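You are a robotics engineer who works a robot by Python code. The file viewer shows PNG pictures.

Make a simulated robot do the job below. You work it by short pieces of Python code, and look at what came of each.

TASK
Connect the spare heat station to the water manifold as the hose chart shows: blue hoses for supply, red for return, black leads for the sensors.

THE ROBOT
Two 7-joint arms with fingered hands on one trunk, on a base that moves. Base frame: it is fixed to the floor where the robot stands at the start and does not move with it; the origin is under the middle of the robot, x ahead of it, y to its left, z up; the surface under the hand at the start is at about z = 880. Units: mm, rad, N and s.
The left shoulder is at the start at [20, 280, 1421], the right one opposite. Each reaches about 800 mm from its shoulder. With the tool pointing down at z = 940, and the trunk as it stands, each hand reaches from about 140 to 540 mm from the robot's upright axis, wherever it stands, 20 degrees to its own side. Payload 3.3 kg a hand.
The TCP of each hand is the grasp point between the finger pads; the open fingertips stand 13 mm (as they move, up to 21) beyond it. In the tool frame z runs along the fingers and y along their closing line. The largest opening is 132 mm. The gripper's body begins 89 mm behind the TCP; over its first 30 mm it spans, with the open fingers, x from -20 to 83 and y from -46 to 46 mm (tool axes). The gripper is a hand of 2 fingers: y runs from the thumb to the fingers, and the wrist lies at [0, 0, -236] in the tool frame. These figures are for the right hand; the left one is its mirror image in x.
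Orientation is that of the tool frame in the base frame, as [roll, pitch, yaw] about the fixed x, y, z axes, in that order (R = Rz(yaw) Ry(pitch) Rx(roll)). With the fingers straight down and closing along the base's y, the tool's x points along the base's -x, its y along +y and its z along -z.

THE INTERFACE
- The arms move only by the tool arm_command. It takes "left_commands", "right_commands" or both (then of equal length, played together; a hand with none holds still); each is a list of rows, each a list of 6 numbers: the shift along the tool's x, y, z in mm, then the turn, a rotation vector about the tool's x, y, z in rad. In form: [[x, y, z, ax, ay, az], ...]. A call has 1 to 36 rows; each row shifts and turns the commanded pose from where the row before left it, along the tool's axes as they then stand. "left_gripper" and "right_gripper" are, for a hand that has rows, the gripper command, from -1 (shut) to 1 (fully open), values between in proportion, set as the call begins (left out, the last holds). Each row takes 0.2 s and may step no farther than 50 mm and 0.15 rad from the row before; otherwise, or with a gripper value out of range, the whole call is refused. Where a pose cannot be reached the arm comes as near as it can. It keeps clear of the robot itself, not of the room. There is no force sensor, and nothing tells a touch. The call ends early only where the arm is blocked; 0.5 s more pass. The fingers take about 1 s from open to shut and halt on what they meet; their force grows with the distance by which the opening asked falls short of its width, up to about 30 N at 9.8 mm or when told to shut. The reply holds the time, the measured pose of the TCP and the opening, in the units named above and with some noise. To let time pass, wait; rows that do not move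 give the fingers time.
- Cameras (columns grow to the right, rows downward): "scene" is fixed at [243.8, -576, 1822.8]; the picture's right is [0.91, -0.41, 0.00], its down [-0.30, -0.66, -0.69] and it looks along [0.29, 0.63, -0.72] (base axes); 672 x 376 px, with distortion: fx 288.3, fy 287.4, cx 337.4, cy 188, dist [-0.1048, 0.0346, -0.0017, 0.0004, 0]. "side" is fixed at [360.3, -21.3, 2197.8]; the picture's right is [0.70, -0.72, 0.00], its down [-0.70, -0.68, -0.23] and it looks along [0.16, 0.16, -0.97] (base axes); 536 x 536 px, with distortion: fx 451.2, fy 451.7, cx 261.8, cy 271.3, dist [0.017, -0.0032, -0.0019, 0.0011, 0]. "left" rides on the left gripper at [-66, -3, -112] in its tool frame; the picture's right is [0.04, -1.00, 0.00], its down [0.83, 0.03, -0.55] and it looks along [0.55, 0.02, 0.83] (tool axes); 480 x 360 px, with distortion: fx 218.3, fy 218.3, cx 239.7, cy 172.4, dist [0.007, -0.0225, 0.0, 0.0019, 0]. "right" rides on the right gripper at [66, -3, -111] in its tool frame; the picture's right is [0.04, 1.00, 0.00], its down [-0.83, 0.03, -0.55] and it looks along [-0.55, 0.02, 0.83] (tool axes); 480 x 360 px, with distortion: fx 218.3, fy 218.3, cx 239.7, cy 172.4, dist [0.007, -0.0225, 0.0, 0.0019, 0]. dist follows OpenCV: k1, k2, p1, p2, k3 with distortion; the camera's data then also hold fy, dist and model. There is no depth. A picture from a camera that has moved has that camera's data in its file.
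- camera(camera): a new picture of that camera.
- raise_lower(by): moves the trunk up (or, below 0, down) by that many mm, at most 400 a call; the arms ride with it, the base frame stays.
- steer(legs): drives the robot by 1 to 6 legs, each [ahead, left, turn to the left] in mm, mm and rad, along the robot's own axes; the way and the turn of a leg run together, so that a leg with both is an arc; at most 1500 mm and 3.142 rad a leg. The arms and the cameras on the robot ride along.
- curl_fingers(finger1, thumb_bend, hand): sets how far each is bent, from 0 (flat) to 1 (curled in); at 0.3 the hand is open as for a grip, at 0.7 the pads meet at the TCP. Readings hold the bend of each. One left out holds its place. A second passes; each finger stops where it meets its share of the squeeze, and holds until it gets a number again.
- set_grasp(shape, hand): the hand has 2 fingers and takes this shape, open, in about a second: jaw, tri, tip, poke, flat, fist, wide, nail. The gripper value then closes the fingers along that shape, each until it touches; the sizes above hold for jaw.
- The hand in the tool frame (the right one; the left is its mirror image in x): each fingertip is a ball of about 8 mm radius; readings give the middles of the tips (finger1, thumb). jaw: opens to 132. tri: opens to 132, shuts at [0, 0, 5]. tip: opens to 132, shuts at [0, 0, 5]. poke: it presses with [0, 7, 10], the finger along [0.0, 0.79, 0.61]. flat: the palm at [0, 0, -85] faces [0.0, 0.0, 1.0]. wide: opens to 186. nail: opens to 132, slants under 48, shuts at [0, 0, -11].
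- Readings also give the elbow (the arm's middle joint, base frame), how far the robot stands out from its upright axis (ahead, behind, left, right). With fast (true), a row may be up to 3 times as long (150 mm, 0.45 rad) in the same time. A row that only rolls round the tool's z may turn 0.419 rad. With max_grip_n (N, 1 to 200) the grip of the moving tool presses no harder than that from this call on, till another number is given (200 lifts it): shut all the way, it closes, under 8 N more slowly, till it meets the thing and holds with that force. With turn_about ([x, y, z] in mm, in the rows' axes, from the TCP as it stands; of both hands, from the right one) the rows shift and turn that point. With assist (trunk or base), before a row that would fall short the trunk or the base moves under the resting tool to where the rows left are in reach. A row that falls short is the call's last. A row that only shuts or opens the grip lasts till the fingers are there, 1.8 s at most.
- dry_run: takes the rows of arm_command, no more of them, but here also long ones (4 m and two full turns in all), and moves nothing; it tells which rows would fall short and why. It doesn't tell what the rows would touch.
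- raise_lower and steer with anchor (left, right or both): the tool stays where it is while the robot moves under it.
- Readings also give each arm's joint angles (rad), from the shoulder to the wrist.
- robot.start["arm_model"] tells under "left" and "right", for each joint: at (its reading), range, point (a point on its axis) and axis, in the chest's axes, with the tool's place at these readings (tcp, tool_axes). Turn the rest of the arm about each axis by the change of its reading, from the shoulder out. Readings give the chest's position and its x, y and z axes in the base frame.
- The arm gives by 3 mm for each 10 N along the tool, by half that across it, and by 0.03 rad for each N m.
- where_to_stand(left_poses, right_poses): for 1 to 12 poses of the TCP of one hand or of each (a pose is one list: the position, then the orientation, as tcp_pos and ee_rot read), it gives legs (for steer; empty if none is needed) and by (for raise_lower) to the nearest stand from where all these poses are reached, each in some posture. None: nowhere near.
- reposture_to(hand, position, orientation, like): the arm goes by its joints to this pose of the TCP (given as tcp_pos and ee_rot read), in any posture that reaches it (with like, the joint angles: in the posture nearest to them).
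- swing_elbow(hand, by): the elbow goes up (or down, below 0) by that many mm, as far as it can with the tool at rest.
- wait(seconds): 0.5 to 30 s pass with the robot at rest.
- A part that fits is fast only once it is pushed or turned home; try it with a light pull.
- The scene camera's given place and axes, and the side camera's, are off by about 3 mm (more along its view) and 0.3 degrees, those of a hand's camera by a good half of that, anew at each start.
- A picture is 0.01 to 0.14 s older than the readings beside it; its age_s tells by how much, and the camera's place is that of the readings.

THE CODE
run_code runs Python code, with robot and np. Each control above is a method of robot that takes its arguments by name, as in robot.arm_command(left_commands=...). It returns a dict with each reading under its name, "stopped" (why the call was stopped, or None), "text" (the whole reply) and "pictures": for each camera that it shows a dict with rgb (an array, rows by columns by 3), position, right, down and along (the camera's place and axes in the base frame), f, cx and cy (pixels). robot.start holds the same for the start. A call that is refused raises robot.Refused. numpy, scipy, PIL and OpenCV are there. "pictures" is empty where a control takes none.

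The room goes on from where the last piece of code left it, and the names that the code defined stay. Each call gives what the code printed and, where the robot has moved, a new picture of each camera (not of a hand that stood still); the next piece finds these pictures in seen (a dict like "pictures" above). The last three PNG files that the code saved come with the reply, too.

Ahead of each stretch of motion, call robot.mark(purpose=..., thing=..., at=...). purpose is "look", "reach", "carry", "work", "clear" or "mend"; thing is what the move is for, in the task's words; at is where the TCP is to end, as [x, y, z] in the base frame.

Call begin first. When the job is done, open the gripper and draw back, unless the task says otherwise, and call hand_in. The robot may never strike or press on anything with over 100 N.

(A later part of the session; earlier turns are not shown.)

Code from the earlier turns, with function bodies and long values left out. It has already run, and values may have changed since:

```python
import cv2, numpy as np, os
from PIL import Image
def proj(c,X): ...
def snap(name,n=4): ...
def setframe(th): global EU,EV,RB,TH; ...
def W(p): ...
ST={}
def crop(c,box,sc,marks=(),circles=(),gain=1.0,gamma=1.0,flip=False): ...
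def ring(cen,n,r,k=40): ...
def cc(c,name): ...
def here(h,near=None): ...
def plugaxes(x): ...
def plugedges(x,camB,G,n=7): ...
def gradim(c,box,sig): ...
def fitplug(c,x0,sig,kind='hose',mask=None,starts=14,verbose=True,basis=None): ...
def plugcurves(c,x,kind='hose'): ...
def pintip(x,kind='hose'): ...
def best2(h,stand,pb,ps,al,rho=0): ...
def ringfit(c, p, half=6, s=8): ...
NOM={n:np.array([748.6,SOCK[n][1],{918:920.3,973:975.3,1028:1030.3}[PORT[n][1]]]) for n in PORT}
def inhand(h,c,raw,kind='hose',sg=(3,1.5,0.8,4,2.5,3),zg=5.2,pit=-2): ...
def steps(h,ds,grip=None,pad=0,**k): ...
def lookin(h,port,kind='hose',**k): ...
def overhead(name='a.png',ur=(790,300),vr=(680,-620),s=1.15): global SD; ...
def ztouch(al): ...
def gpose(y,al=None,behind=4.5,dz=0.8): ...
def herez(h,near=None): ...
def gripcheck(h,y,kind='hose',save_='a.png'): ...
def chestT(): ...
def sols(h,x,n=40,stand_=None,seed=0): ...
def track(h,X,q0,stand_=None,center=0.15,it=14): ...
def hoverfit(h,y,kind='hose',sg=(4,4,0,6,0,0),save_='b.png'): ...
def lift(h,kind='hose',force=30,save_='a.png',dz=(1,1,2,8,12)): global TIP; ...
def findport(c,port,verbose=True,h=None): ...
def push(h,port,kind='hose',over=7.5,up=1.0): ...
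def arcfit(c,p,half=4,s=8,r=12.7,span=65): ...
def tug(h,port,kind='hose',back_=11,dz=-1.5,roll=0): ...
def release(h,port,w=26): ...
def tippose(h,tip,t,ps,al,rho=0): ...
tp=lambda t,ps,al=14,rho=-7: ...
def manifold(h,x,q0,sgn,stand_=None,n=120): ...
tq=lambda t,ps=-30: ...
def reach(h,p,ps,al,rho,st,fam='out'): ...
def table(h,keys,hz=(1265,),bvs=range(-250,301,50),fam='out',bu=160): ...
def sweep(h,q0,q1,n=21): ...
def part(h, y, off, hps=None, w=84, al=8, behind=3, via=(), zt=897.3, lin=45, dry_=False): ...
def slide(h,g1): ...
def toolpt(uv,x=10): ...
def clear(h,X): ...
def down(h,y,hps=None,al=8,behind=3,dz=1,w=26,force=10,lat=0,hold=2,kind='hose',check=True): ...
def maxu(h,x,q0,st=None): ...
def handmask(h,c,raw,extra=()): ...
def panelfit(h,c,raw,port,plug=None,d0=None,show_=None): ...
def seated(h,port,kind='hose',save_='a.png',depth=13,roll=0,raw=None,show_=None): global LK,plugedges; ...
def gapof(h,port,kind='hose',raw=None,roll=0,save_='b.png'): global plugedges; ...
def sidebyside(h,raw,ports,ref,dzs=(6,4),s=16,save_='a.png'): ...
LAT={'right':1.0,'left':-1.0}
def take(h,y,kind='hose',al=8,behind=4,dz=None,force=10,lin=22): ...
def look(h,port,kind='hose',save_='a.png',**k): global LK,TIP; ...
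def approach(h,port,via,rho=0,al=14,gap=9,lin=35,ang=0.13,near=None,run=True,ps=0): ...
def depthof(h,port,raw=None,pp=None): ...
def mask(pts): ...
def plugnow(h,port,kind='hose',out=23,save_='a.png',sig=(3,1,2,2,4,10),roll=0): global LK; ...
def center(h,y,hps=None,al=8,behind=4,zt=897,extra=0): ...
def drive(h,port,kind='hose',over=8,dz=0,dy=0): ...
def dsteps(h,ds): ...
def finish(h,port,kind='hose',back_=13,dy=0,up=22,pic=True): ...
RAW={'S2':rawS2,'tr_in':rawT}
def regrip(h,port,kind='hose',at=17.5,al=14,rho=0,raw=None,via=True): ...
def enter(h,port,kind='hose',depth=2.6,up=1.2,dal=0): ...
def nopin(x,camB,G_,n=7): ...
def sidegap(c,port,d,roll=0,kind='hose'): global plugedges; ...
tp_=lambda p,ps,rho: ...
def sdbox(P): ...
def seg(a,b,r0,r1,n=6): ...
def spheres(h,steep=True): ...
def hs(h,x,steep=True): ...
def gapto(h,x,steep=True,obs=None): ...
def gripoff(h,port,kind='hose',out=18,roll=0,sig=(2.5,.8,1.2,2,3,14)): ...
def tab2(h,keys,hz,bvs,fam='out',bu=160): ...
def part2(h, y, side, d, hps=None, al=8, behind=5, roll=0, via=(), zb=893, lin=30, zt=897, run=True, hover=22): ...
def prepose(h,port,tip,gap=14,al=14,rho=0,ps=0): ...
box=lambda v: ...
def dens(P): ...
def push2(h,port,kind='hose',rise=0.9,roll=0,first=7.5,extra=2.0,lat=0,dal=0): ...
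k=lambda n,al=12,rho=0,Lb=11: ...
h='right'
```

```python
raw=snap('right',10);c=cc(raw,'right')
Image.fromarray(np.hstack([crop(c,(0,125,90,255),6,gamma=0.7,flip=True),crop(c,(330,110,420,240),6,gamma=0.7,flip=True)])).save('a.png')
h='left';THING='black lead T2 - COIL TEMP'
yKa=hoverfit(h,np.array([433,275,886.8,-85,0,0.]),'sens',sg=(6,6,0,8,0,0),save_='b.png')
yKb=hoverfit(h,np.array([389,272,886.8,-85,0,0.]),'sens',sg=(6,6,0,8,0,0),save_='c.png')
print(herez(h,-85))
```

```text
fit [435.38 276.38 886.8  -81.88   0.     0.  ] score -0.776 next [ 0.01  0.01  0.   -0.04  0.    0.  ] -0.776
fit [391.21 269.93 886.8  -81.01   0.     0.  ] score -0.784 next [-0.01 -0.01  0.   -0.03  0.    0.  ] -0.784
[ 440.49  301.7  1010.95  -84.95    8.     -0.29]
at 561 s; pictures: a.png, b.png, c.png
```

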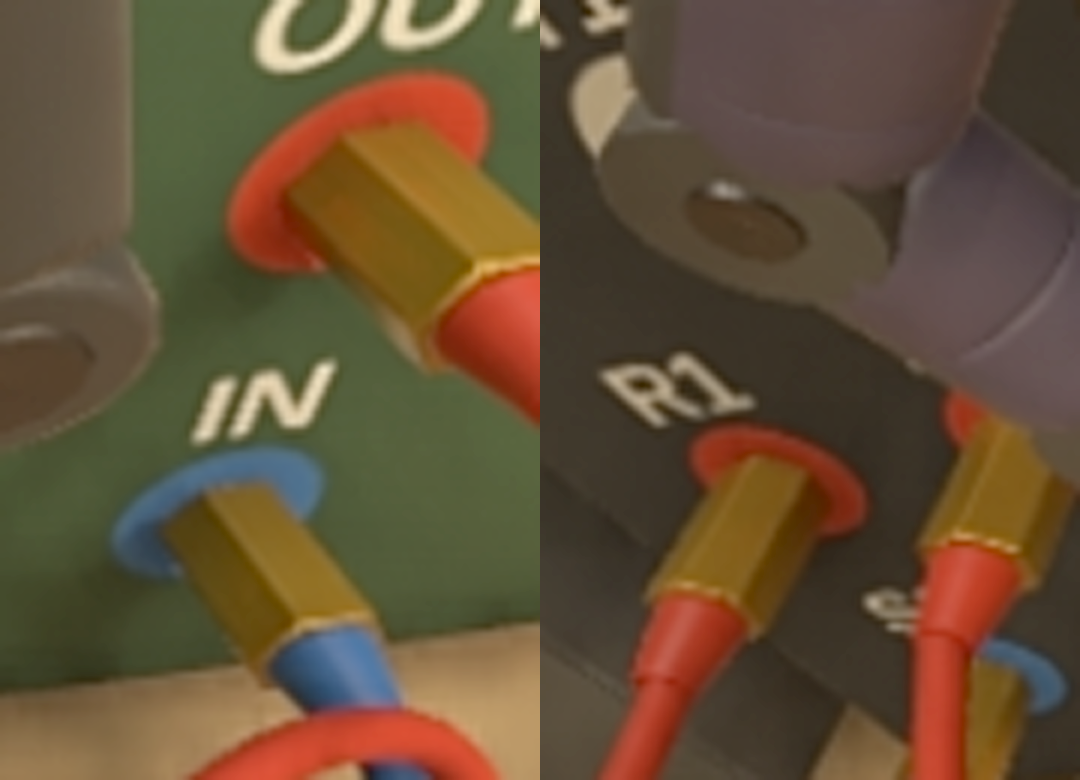

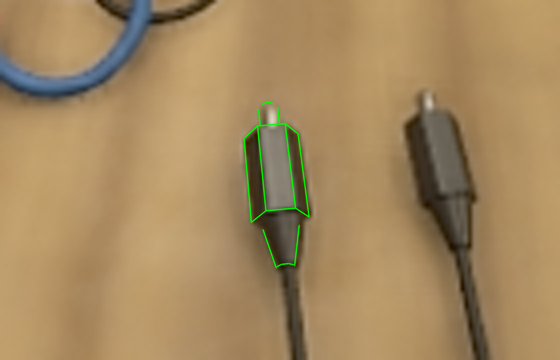

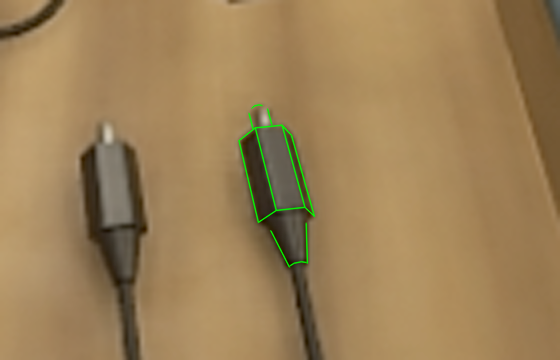

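```python
ks={'K2b':(np.array([391,270,878]),-81,8,0),'K2b-60':(np.array([410,300,878]),-60,8,0),'K2b-110':(np.array([391,300,878]),-110,8,0),'K1a':(np.array([436,-70,878]),-91,8,0),'K1b':(np.array([391,-63,878]),-103,8,0)}
tab2('right',ks,(1272,),(-200,-150,-100,-50,0,100,193,260))
tab2('right',{'tr_t':k('tr_t')},(1272,),(-200,-170,-150,-130,-100))
tab2('left',{'T1':k('T1'),'T2':k('T2')},(1272,),(-200,-170,-150,-130,-100))
```

```text
right out chest 1272        -200       -150       -100        -50          0        100        193        260
K2b                          -          -          -          -          -          -          -          -
K2b-60                       -          -          -          -          -          -          -          -
K2b-110                      -          -          -          -          -          -          -          -
K1a                          -          -          -          -          -          -          -  0.02/2.18
K1b                          -          -          -          -          -          -          -          -
right out chest 1272        -200       -170       -150       -130       -100
tr_t                 0.06/0.55  0.22/0.57  0.30/0.59  0.25/0.61  0.21/0.64
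left out chest 1272        -200       -170       -150       -130       -100
T1                   0.20/0.67  0.21/0.65  0.23/0.63  0.26/0.60  0.25/0.58
T2                   0.26/0.60  0.25/0.58  0.15/0.56  0.04/0.55          -
at 561 s; pictures: none, as the robot has not moved
```

```python
print([ (j['range']) for j in robot.start['arm_model']['right']['joints']] if 'joints' in robot.start['arm_model']['right'] else robot.start['arm_model']['right'])
tab2('right',{k_:ks[k_] for k_ in('K1a','K1b')},(1272,1350),(-200,-150,-100,-50,0,100,193,260),fam='down')
for ps in(-91,-80,-70,-60):
    for b in(100,150,193,230,260):
        q,e,mg=reach('right',np.array([436,-70,878.]),ps,8,0,(160,b,1272,0));print(ps,b,q.round(2),round(e,1),round(mg,2))
```

```text
{'at': [2.6447, -0.28606, -2.19632, 1.29521, -0.8039, 1.22592, 1.74987], 'range': [[-1.15192, 2.96706], [-0.40143, 2.56563], [-2.56563, 2.56563], [0.03491, 2.51327], [-1.46608, 1.46608], [-2.00713, 2.00713], [-3.00197, 3.00197]], 'point': [[15.1, -216.4, 0.6], [15.1, -282.5, 0.5], [54.8, -257.9, 74.4], [159.0, -178.7, 233.2], [270.3, -13.6, 214.4], [336.0, -1.6, 191.0], [336.4, -1.5, 136.0]], 'axis': [[0.0, -1.0, -0.0016], [0.8807, 0.0008, -0.4736], [0.4544, 0.2808, 0.8454], [-0.7922, 0.5613, 0.2394], [0.3265, 0.0584, 0.9434], [-0.1785, 0.9839, 0.0009], [0.0066, 0.0021, -1.0]], 'slides': [False, False, False, False, False, False, False], 'tcp': [337.6, -1.1, -45.4], 'tool_axes': [[-1.0, -0.0003, -0.0066], [-0.0003, 1.0, 0.0021], [0.0066, 0.0021, -1.0]]}
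right down chest 1272        -200       -150       -100        -50          0        100        193        260
K1a                          -          -          -          -          -          -          -          -
K1b                          -          -          -          -          -          -          -          -
right down chest 1350        -200       -150       -100        -50          0        100        193        260
K1a                          -          -  0.03/1.21  0.11/1.45  0.07/1.62  0.05/1.87  0.08/1.99  0.12/2.01
K1b                          -          -  0.05/1.32  0.06/1.54  0.03/1.72  0.02/1.98  0.06/2.11  0.10/2.13
-91 100 [ 1.42  0.22 -1.81  2.   -1.47 -0.22  3.  ] 133.4 0.0
-91 150 [ 1.44  0.39 -1.85  2.1  -1.47 -0.24  3.  ] 98.5 0.0
-91 193 [ 1.5   0.54 -1.94  2.16 -1.41 -0.26  3.  ] 63.9 0.0
-91 230 [ 1.55  0.67 -2.01  2.18 -1.35 -0.27  3.  ] 29.0 0.0
-91 260 [ 1.58  0.77 -2.05  2.18 -1.32 -0.28  2.98] 0.0 0.02
-80 100 [ 1.45  0.21 -1.86  2.02 -1.47 -0.23  3.  ] 73.9 0.0
-80 150 [ 1.52  0.37 -1.96  2.13 -1.39 -0.25  3.  ] 49.2 0.0
-80 193 [ 1.57  0.51 -2.04  2.19 -1.32 -0.28  3.  ] 18.1 0.0
-80 230 [ 1.59  0.65 -2.08  2.21 -1.3  -0.3   2.94] 0.0 0.07
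-80 260 [ 1.58  0.78 -2.06  2.21 -1.31 -0.32  2.81] 0.0 0.16
-70 100 [ 1.53  0.18 -1.96  2.06 -1.38 -0.22  3.  ] 30.1 0.0
-70 150 [ 1.59  0.33 -2.06  2.16 -1.29 -0.26  3.  ] 8.1 0.0
-70 193 [ 1.6   0.5  -2.09  2.22 -1.28 -0.31  2.91] 0.0 0.09
-70 230 [ 1.59  0.66 -2.09  2.24 -1.29 -0.34  2.78] 0.0 0.18
-70 260 [ 1.58  0.79 -2.07  2.24 -1.3  -0.36  2.65] 0.0 0.17
-60 100 [ 1.6   0.15 -2.06  2.09 -1.27 -0.23  2.97] 0.0 0.03
-60 150 [ 1.61  0.33 -2.09  2.19 -1.26 -0.29  2.88] 0.0 0.13
-60 193 [ 1.6   0.51 -2.1   2.24 -1.27 -0.34  2.75] 0.0 0.2
-60 230 [ 1.59  0.67 -2.09  2.26 -1.28 -0.37  2.61] 0.0 0.18
-60 260 [ 1.57  0.81 -2.06  2.26 -1.29 -0.39  2.47] 0.0 0.17
at 561 s; pictures: none, as the robot has not moved
```

```python
h='left';THING='black lead T2 - COIL TEMP'
ok=part2(h,yKa,-1,23,roll=5,hover=26)
if ok: y=hoverfit(h,yKa,'sens')
```

```text
6 rows: every row is in reach
left fingertips at the last pose, as now bent (base frame): [[290.0, 405.0, 908.0], [327.0, 425.0, 908.0]]
left 5 rows -> [459.46 286.55 902.   -81.93   7.94   4.91] err [-1.69  0.7  -0.63 -0.05 -0.06 -0.09] w 84.1 q [ 1.77  0.12 -2.15  2.09 -0.91 -0.24  0.44]
left 2 rows -> [435.04 282.39 896.7  -81.92   8.31   0.03] err [ 1.46  0.52 -0.3  -0.04  0.31  0.03] w 84.0 q [ 1.74  0.14 -2.13  2.11 -0.89 -0.19  0.44]
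fit [434.44 277.71 886.8  -82.09   0.     0.  ] score -0.761 next [-0.01 -0.01  0.   -0.03  0.    0.  ] -0.761
at 564 s; pictures: scene, left, side, b.png
```

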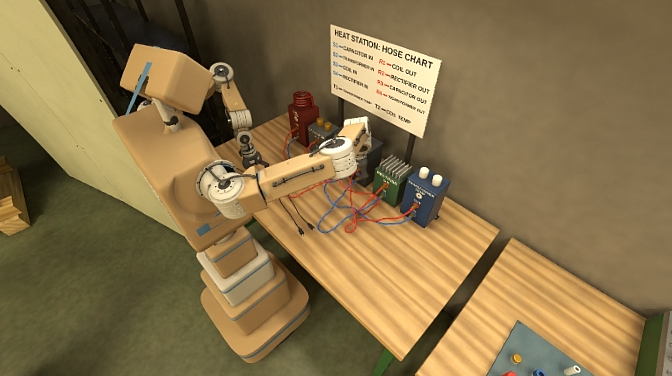

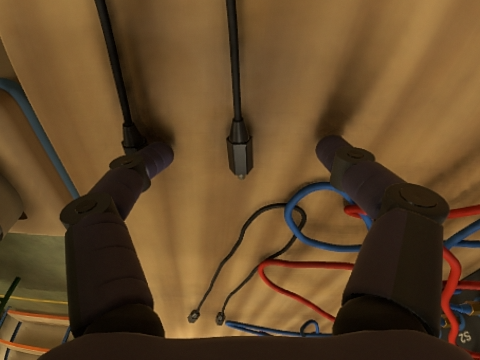

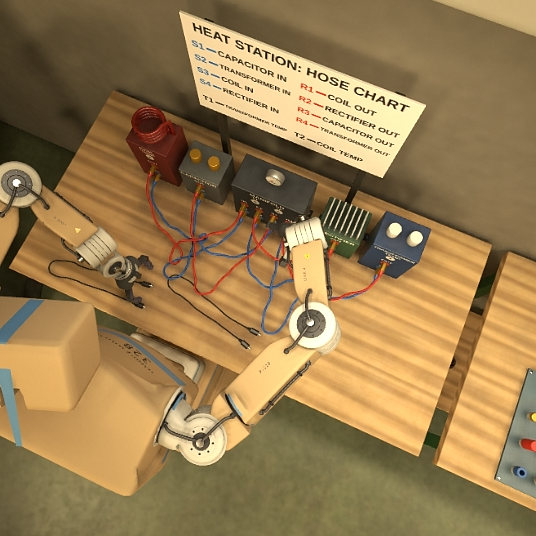

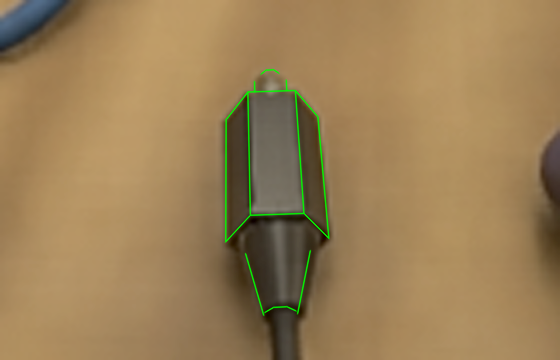

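```python
down(h,y,behind=5,dz=0,lat=LAT[h],kind='sens',check=False)
robot.mark(purpose='carry',thing=THING,at=W(NOM['coil_t']-[20,0,0]).tolist())
lift(h,'sens')
```

```text
down [433.13 280.06 877.43 -81.79   7.84  -0.23] err [ 0.14 -0.81  0.42  0.3  -0.16 -0.23] [[-0.1, 18.7, -11.6], [0.3, -24.0, -11.7]]
shut w 10.9 [[-0.1, 11.5, -11.8], [-0.2, -15.9, -11.6]] t 567.1
steps [431.67 279.49 902.11 -81.92   7.94  -0.23] moved [-1.6  -0.6  25.62 -0.15  0.08  0.01] asked [ 0.  0. 24.  0.  0.  0.] w 7.0 t 568.6
fit [434.33 277.06 908.87 -80.88   2.77   0.84] score -0.731 next [-0.23  1.72  1.74  0.13 -1.78 -3.29] -0.730
 in hand (fwd,left,up) [3.69 2.27 6.32] yaw/pitch/roll [ 1.03 -5.17  1.2 ] tip [25.35  2.66  4.36]
[[0.5, 10.5, -10.9], [-0.6, -13.7, -12.1]]
at 569 s; pictures: scene, left, side, a.png
```

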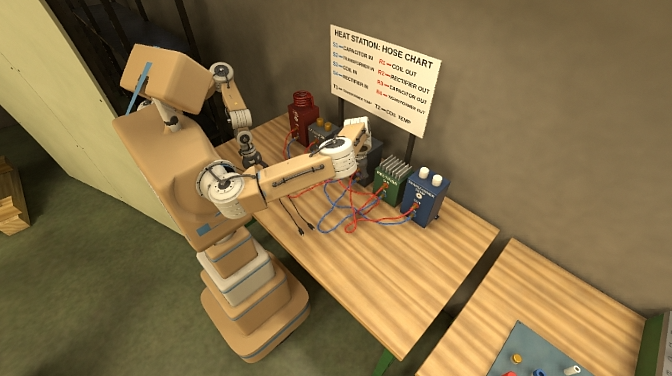

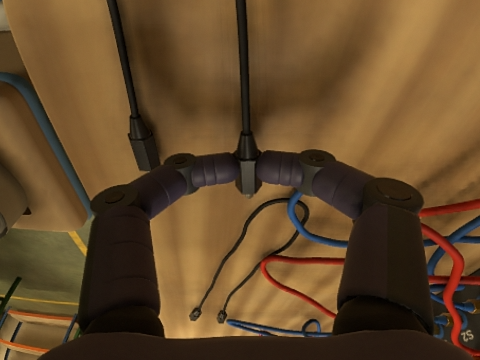

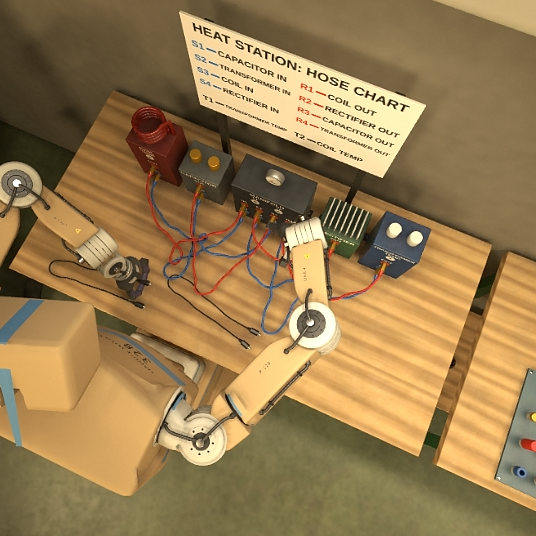

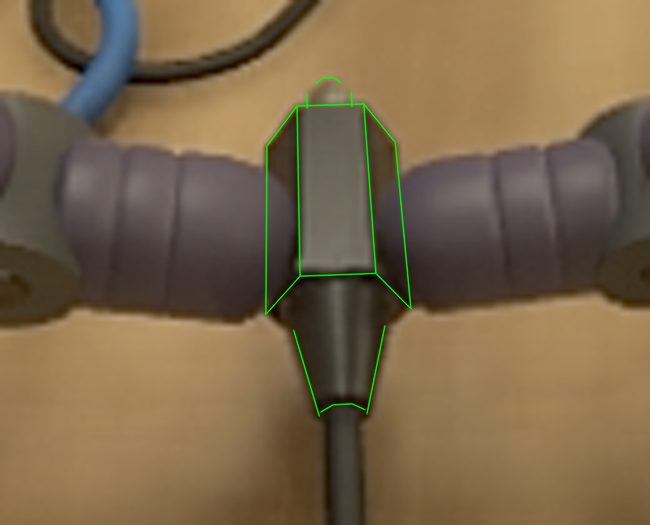

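```python
ok=approach(h,'coil_t',[np.array([480,315,975,-58,9,0.]),np.array([600,378,1035,-12,11,0.])],near=-82,al=12,rho=0,gap=5)
if ok: d=look(h,'coil_t','sens')
```

```text
14 rows; clearance 21; every row is in reach
left 14 rows -> [ 719.65  387.06 1017.     -0.18   12.15    0.2 ] err [-0.51  0.56 -0.17 -0.18  0.15  0.2 ] w 6.5 q [ 1.89  0.12 -2.17  1.01 -1.1   0.38  0.96]
fit [ 722.57  389.77 1024.53    0.83    7.73    0.44] score -0.602 next [ 0.01 -0.18  0.29  0.9  -0.59  4.22] -0.599
 in hand (fwd,left,up) [2.92 2.35 7.19] yaw/pitch/roll [ 1.15 -4.48  0.32] tip [24.6   2.79  5.49]
panel shift [ 4.01  1.96 -1.21] pts 42 rings 2
tip->port [ 8.49 -1.32  1.64] plug yaw/pitch [0.83 7.73]
at 572 s; pictures: scene, left, side, a.png
```

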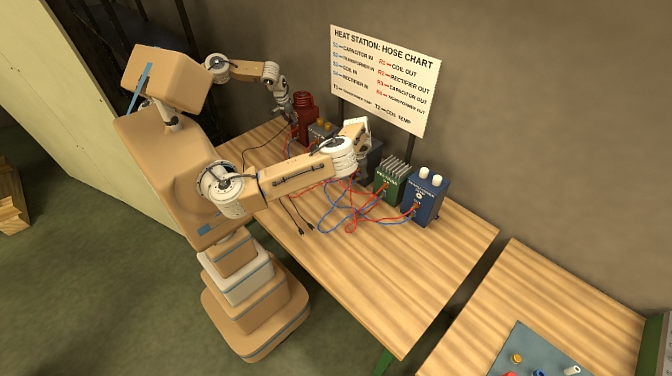

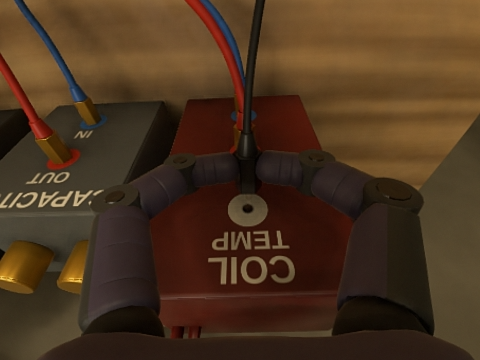

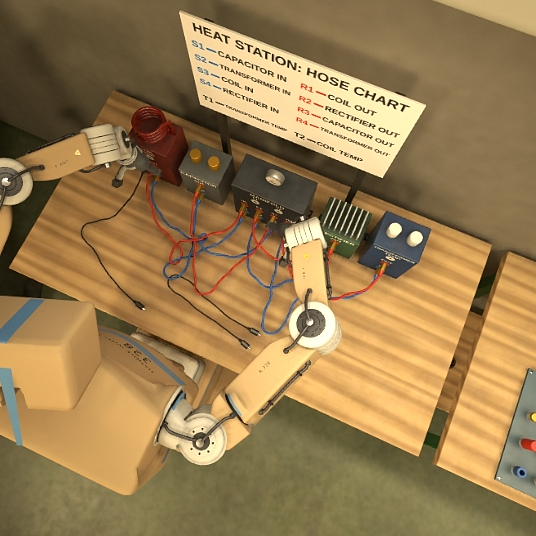

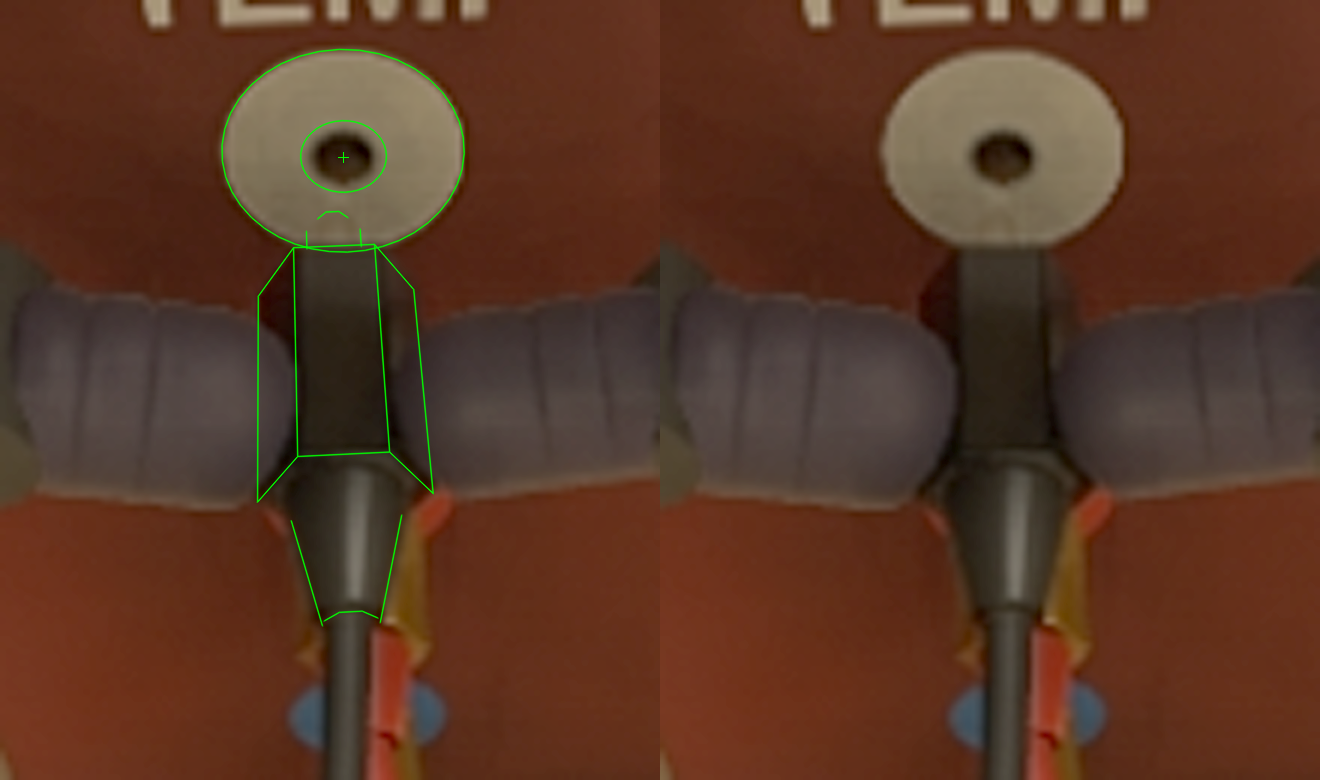

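```python
raw=RAW['R4'];c=cc(raw,'right');pp=panelfit('right',c,raw,'R4',(NOM['R4']-[0,0,1],NOM['R4']-[55,0,3],8));sh=pp-NOM['R4']
u,v=proj(c,W(NOM['T2']+sh)).astype(int)
A=crop(c,(u-28,v-28,u+28,v+28),10,[W(NOM['T2']+sh)],[ring(W(NOM['T2']+sh),EU,r_) for r_ in(3.2,12.7)],gamma=0.8,flip=True)
raw=snap('left',24);c=cc(raw,'left')
Bm_=crop(c,(219,178,275,234),10,gamma=1,flip=True).astype(float);g_=Bm_.mean(2);lo,hi=np.percentile(g_[g_>np.percentile(g_,60)],[2,99]);Bm_=np.clip((Bm_-(lo-15))/(hi-lo+25),0,1)*255
Image.fromarray(np.hstack([A,Bm_.astype(np.uint8)])).save('a.png')
```

```text
panel shift [ 0.46  1.59 -1.63] pts 132 rings 6
at 572 s; pictures: a.png
```

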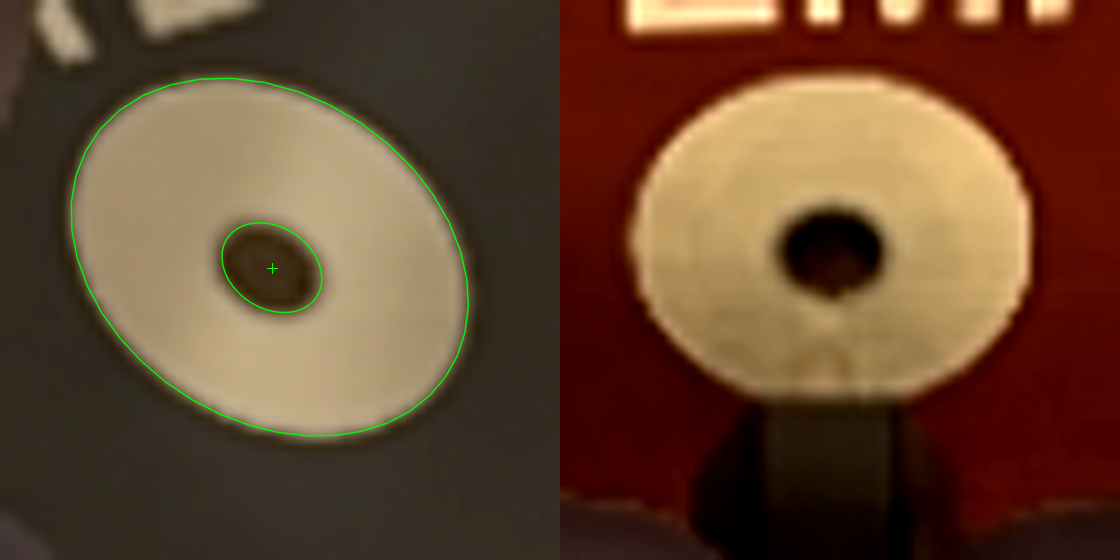

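```python
print(list(RAW))
for n in ('coil_out','coil_in','cap_out','R1'):
    if n in RAW:
        raw=RAW[n];c=cc(raw,'left');print(n);panelfit('left',c,raw,n,(NOM[n]-[0,0,1],NOM[n]-[55,0,3],8))
for i in range(2): d=look(h,'coil_t','sens')
```

```text
['S2', 'tr_in', 'rect_in', 'S4', 'cap_in', 'S1', 'R3', 'cap_out', 'tr_out', 'R2', 'coil_out', 'rect_out', 'R1', 'R4']
coil_out
panel shift [ 2.58  2.44 -0.69] pts 70 rings 2
cap_out
panel shift [1.97 1.72 0.25] pts 18 rings 1
R1
panel shift [ 3.7  -0.08 -1.61] pts 141 rings 7
fit [ 722.4   389.77 1024.69    0.86    7.7     0.26] score -0.604 next [ 0.05  0.01 -0.05 -0.01  0.04  0.1 ] -0.604
 in hand (fwd,left,up) [2.79 2.35 7.38] yaw/pitch/roll [ 1.17 -4.51  0.15] tip [24.47  2.8   5.67]
panel shift [ 4.15  1.96 -1.31] pts 42 rings 2
tip->port [ 8.79 -1.33  1.39] plug yaw/pitch [0.86 7.7 ]
fit [ 722.4   389.78 1024.69    0.87    7.65    0.29] score -0.599 next [-0.44 -0.05  0.44  0.43 -0.25  4.85] -0.599
 in hand (fwd,left,up) [2.78 2.36 7.38] yaw/pitch/roll [ 1.19 -4.56  0.18] tip [24.46  2.81  5.65]
panel shift [ 3.95  1.97 -1.18] pts 42 rings 2
tip->port [ 8.6  -1.33  1.53] plug yaw/pitch [0.87 7.65]
at 572 s; pictures: a.png
```

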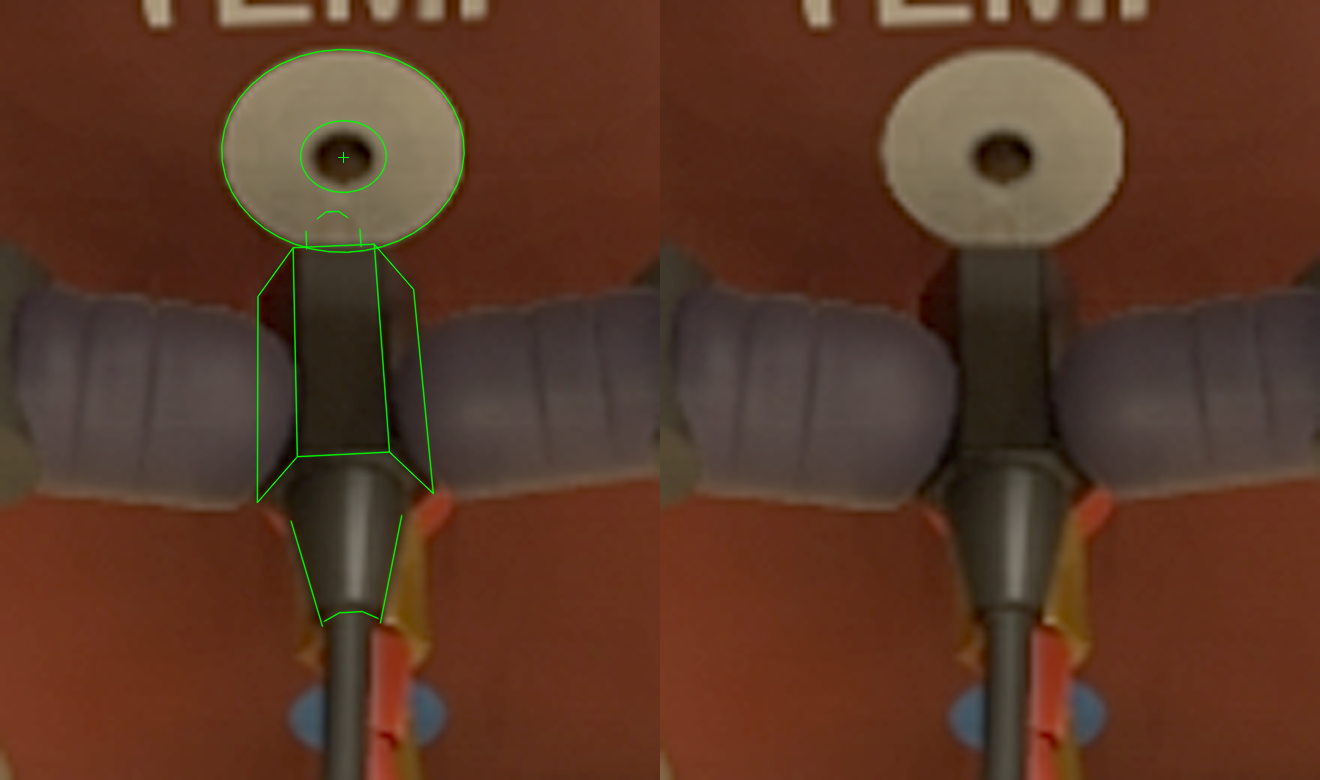

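```python
x=here(h)
if dsteps(h,[(8.3,-1.3,1.8),(3,0,4),(11,0,1)]):
    robot.mark(purpose='work',thing='push the plug into COIL TEMP',at=W(x[:3]+[18.5,-1.3,6]).tolist())
    steps(h,[(4.8,-1.1,1.5),(2.0,-0.15,0.25),(2.6,0,0),(2.0,0,0.3)],max_grip_n=30)
    y=plugnow(h,'coil_t','sens',out=19,roll=0,sig=(2,1,1.5,2,3,6));print(ST['chest position'])
```

```text
every row is in reach
steps [ 730.64  386.85 1019.4    -0.19   11.96    0.4 ] moved [ 9.41 -0.62  2.53  0.09 -0.24  0.04] asked [11.4  -1.25  2.05  0.    0.    0.  ] w 5.9 t 573.5
panel shift [ 3.45  2.63 -1.08] pts 29 rings 1
fit [ 732.68  389.43 1027.15   -1.61    7.06    1.39] score -0.679 next [-0.73 -0.23  0.41  0.55 -1.44 -2.59] -0.672
tip-port [ 2.21 -0.61  0.61] TCP-port [-21.41  -2.58  -9.82] w 5.9
[91.7, 237.5, 1275.2]
at 574 s; pictures: scene, left, side, a.png
```

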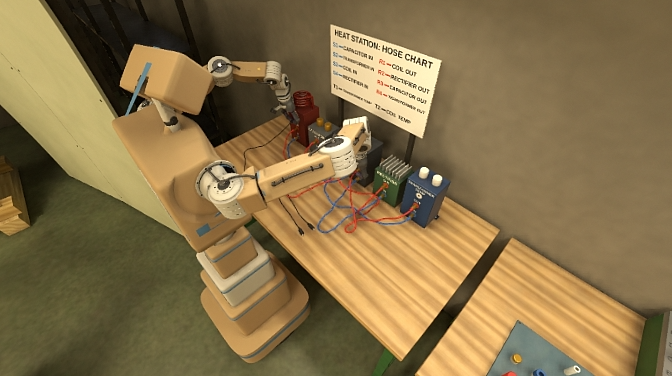

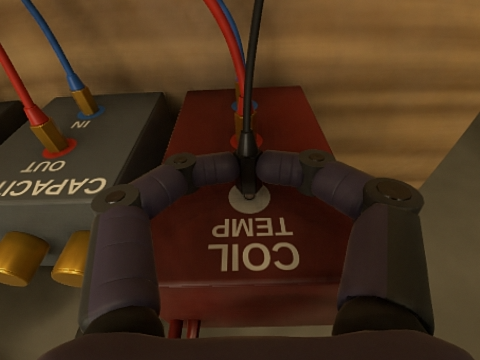

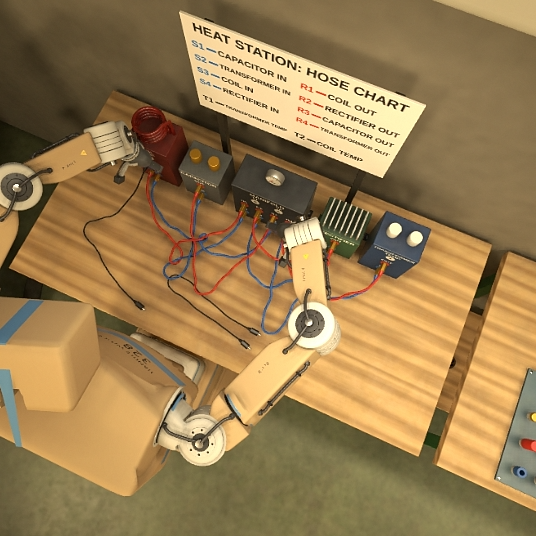

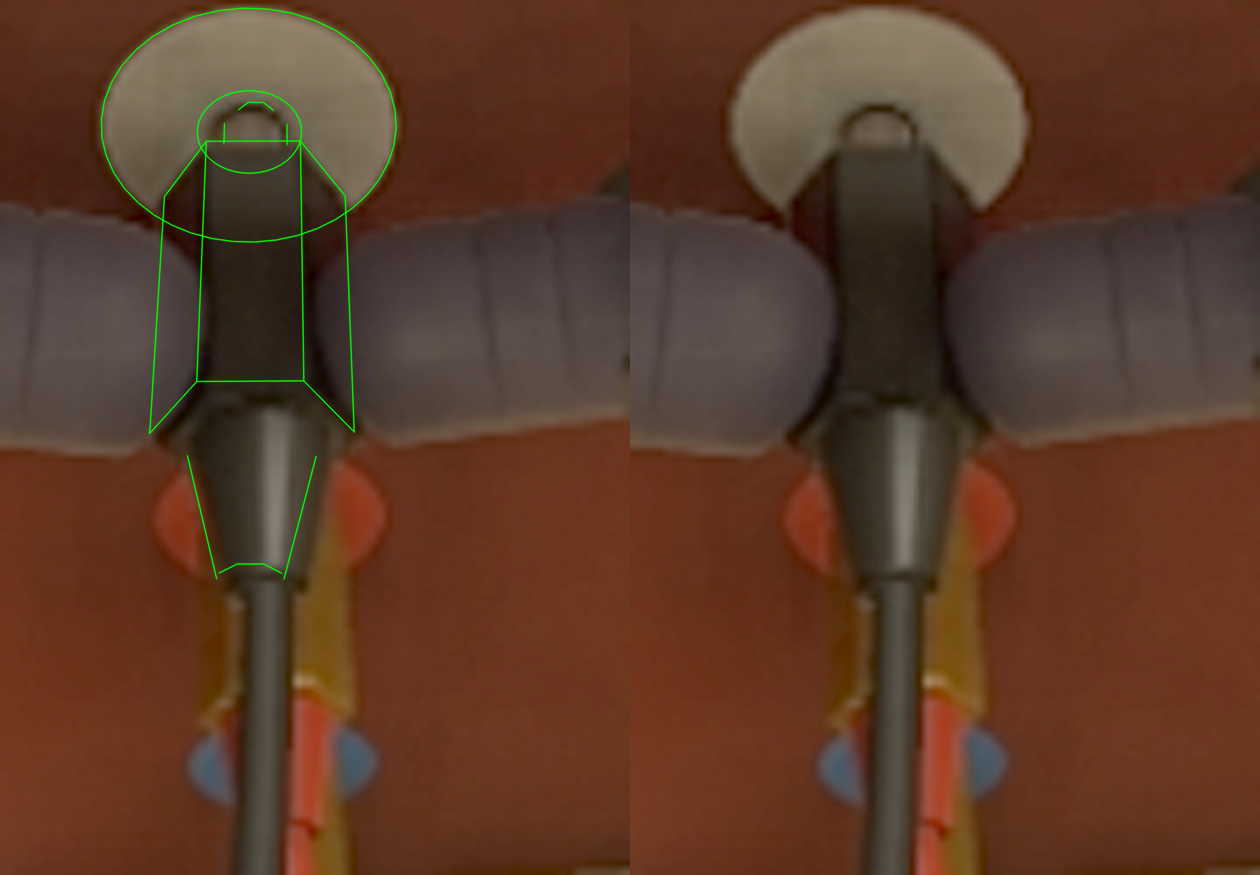

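```python
steps(h,[(0.1,0,2.1,0,-0.6,0),(0.3,0,2.1,0,-0.6,0),(1.6,0,0.3),(1.6,0,0.2)],max_grip_n=30)
y=gripoff(h,'coil_t','sens',out=16.5,roll=0,sig=(2,1,1.2,2,3,6));print(ST['chest position'],ST[h+'_joint angles'])
```

```text
steps [ 733.94  386.43 1021.02   -0.31   10.38    0.03] moved [ 3.3  -0.42  1.62 -0.12 -1.58 -0.37] asked [ 3.6  0.   4.7  0.  -1.2  0. ] w 4.6 t 574.7
panel shift [ 2.2   2.68 -2.  ] pts 23 rings 1
fit [ 734.5   389.23 1028.16    2.03    5.27   -0.68] score -0.624 next [ 0.22  0.03 -0.16  0.06  0.18  0.36] -0.622
tip-port [5.35 0.51 1.85] TCP-port [-16.86  -3.06  -7.28] w 4.6
axis passes the hand at (fwd,left,up) [0.   2.73 7.08] -1.8 from the body centre
[91.2, 237.6, 1275.2] [1.857, -0.01, -2.29, 0.744, -1.105, 0.576, 0.857]
at 575 s; pictures: scene, left, side, a.png
```

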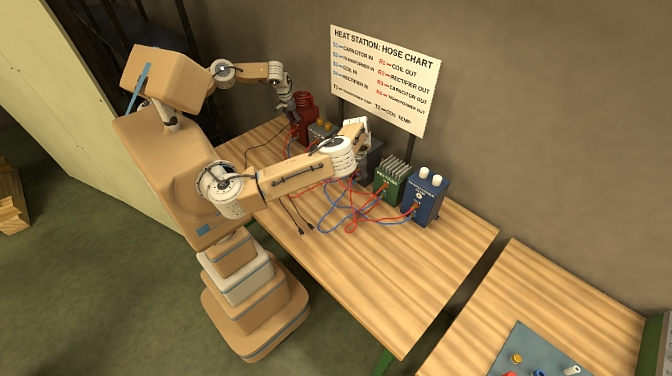

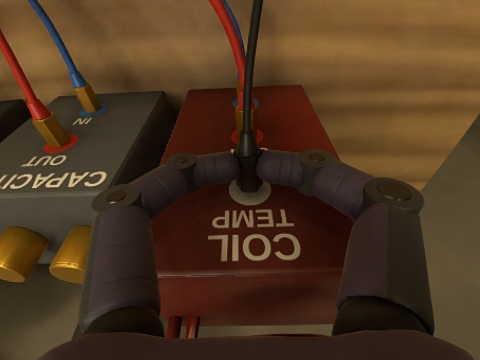

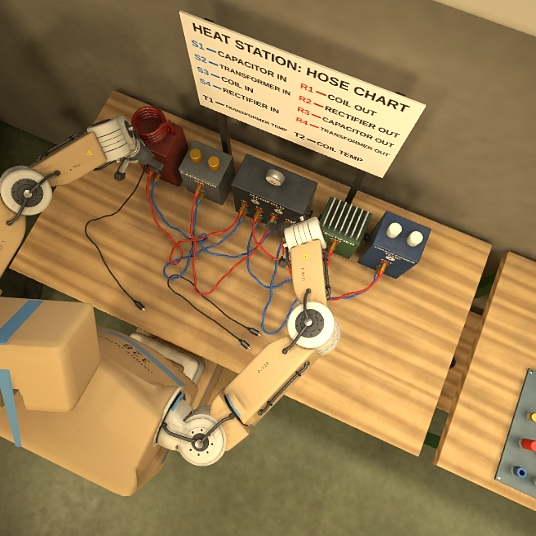

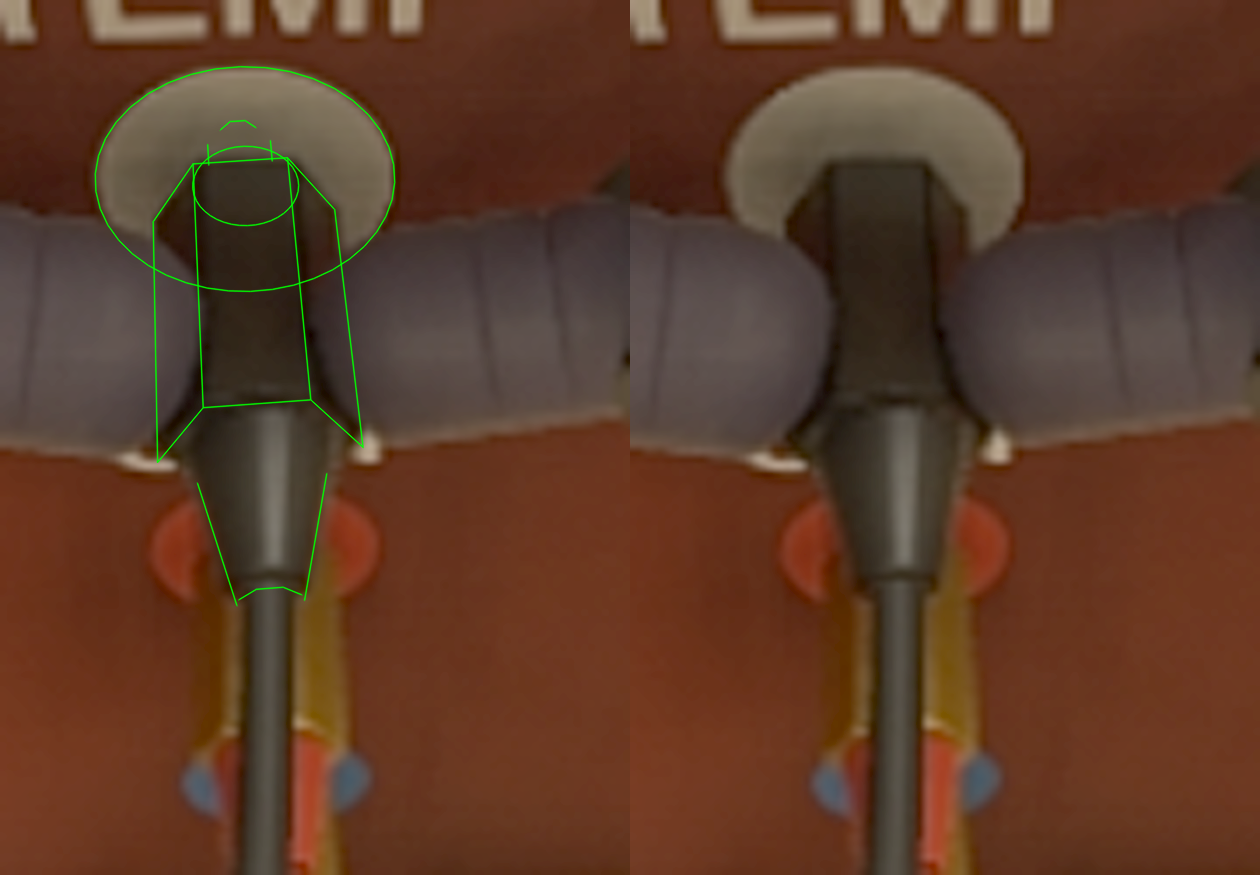

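```python
print(ST[h+'_fingertips'])
steps(h,[(1.2,0,-1.2),(2.0,0,-0.6),(2.0,0,0)],max_grip_n=30)
y=gripoff(h,'coil_t','sens',out=13.5,roll=0,sig=(2,1,1.0,2,2,6));print(ST['chest position'],ST[h+'_joint angles'],ST[h+'_fingertips'])
```

```text
[[0.5, 10.5, -10.9], [0.3, -13.6, -11.2]]
steps [ 736.58  387.54 1022.25   -0.03   10.34    0.21] moved [ 2.64  1.11  1.23  0.27 -0.04  0.18] asked [ 5.2  0.  -1.8  0.   0.   0. ] w 5.3 t 575.8
panel shift [1.15 3.72 0.37] pts 19 rings 1
fit [ 736.73  390.19 1030.01    1.1     2.51    5.05] score -0.609 next [ 0.64  0.11 -0.28 -2.3   0.31 -2.65] -0.598
tip-port [8.7  0.09 0.29] TCP-port [-13.17  -2.98  -8.42] w 5.3
axis passes the hand at (fwd,left,up) [0.   2.65 7.81] -1.6 from the body centre
[89.6, 236.3, 1274.9] [1.838, -0.047, -2.337, 0.67, -1.094, 0.63, 0.845] [[0.5, 10.5, -10.9], [-0.2, -13.9, -12.0]]
at 576 s; pictures: scene, side, a.png
```

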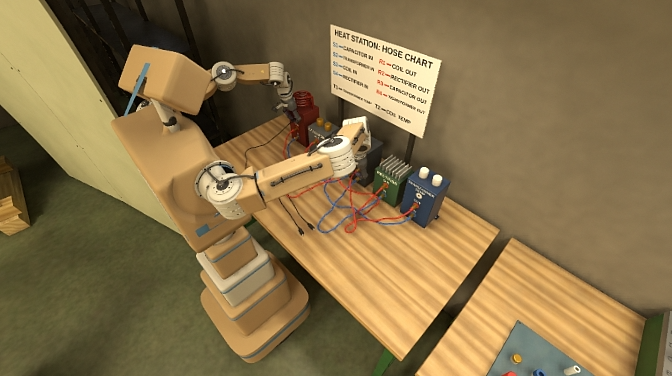

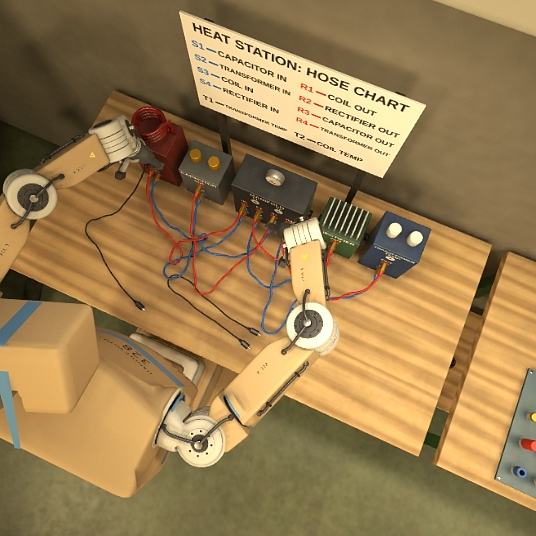

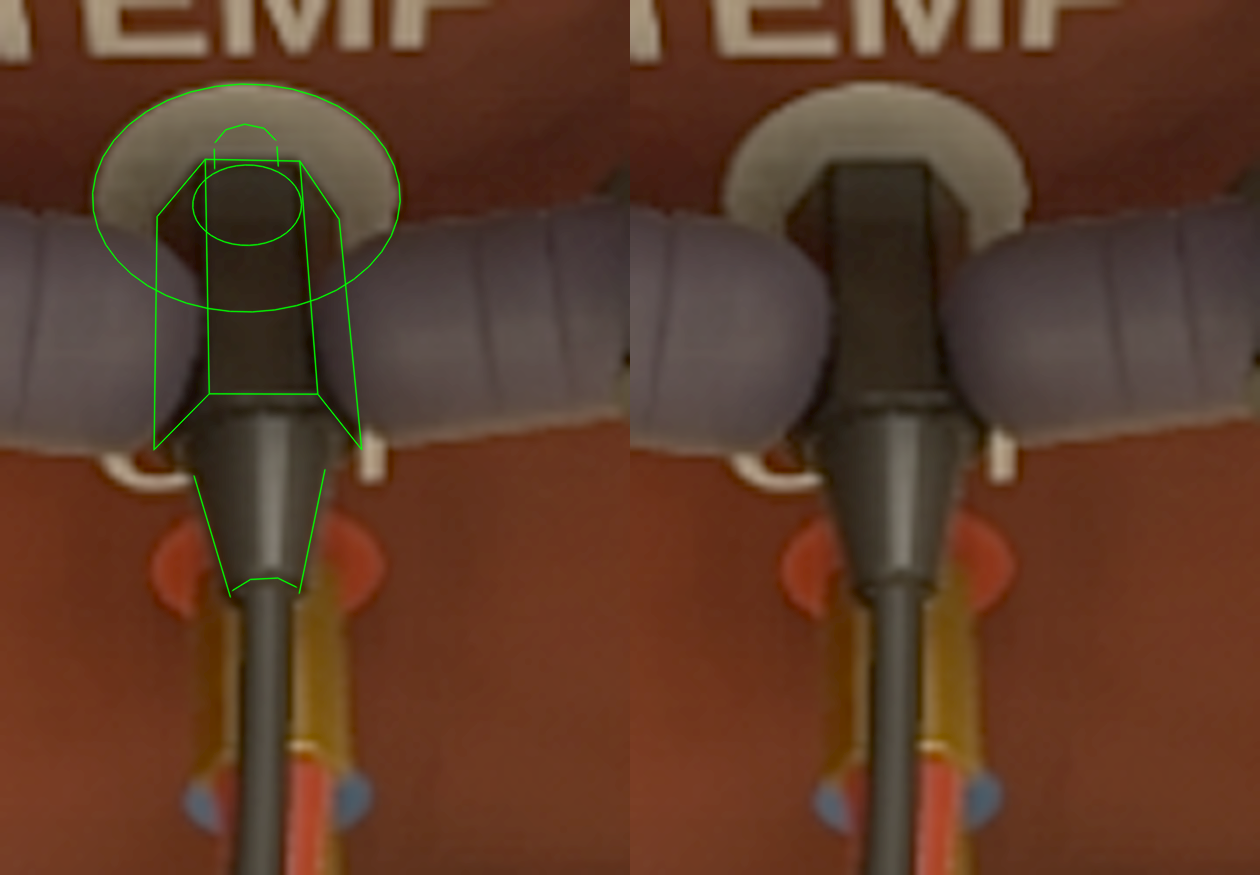

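```python
steps(h,[(1.5,0,0),(1.5,0,0),(1.3,0,0)],max_grip_n=30)
y=gripoff(h,'coil_t','sens',out=12.5,roll=0,sig=(2,1,1.0,2,2,6));print(ST['chest position'],ST[h+'_joint angles'],ST[h+'_fingertips'])
```

```text
steps [ 737.9   384.29 1020.98   -0.08   10.22    0.17] moved [ 1.32 -3.25 -1.27 -0.04 -0.12 -0.04] asked [4.3 0.  0.  0.  0.  0. ] w 5.2 t 576.6
panel shift [ 1.96  0.7  -1.18] pts 19 rings 1
fit [ 736.65  387.06 1029.03    0.18    3.01    3.01] score -0.621 next [ 0.01 -0.41  0.19 -1.42 -0.04 -3.96] -0.611
tip-port [ 7.81 -0.37  1.05] TCP-port [-12.66  -3.2   -8.14] w 5.2
axis passes the hand at (fwd,left,up) [0.   2.79 8.16] -0.2 from the body centre
[87.6, 236.5, 1274.5] [1.824, -0.075, -2.382, 0.616, -1.08, 0.681, 0.84] [[0.3, 9.1, -11.0], [-0.2, -13.9, -12.0]]
at 577 s; pictures: scene, side, a.png
```

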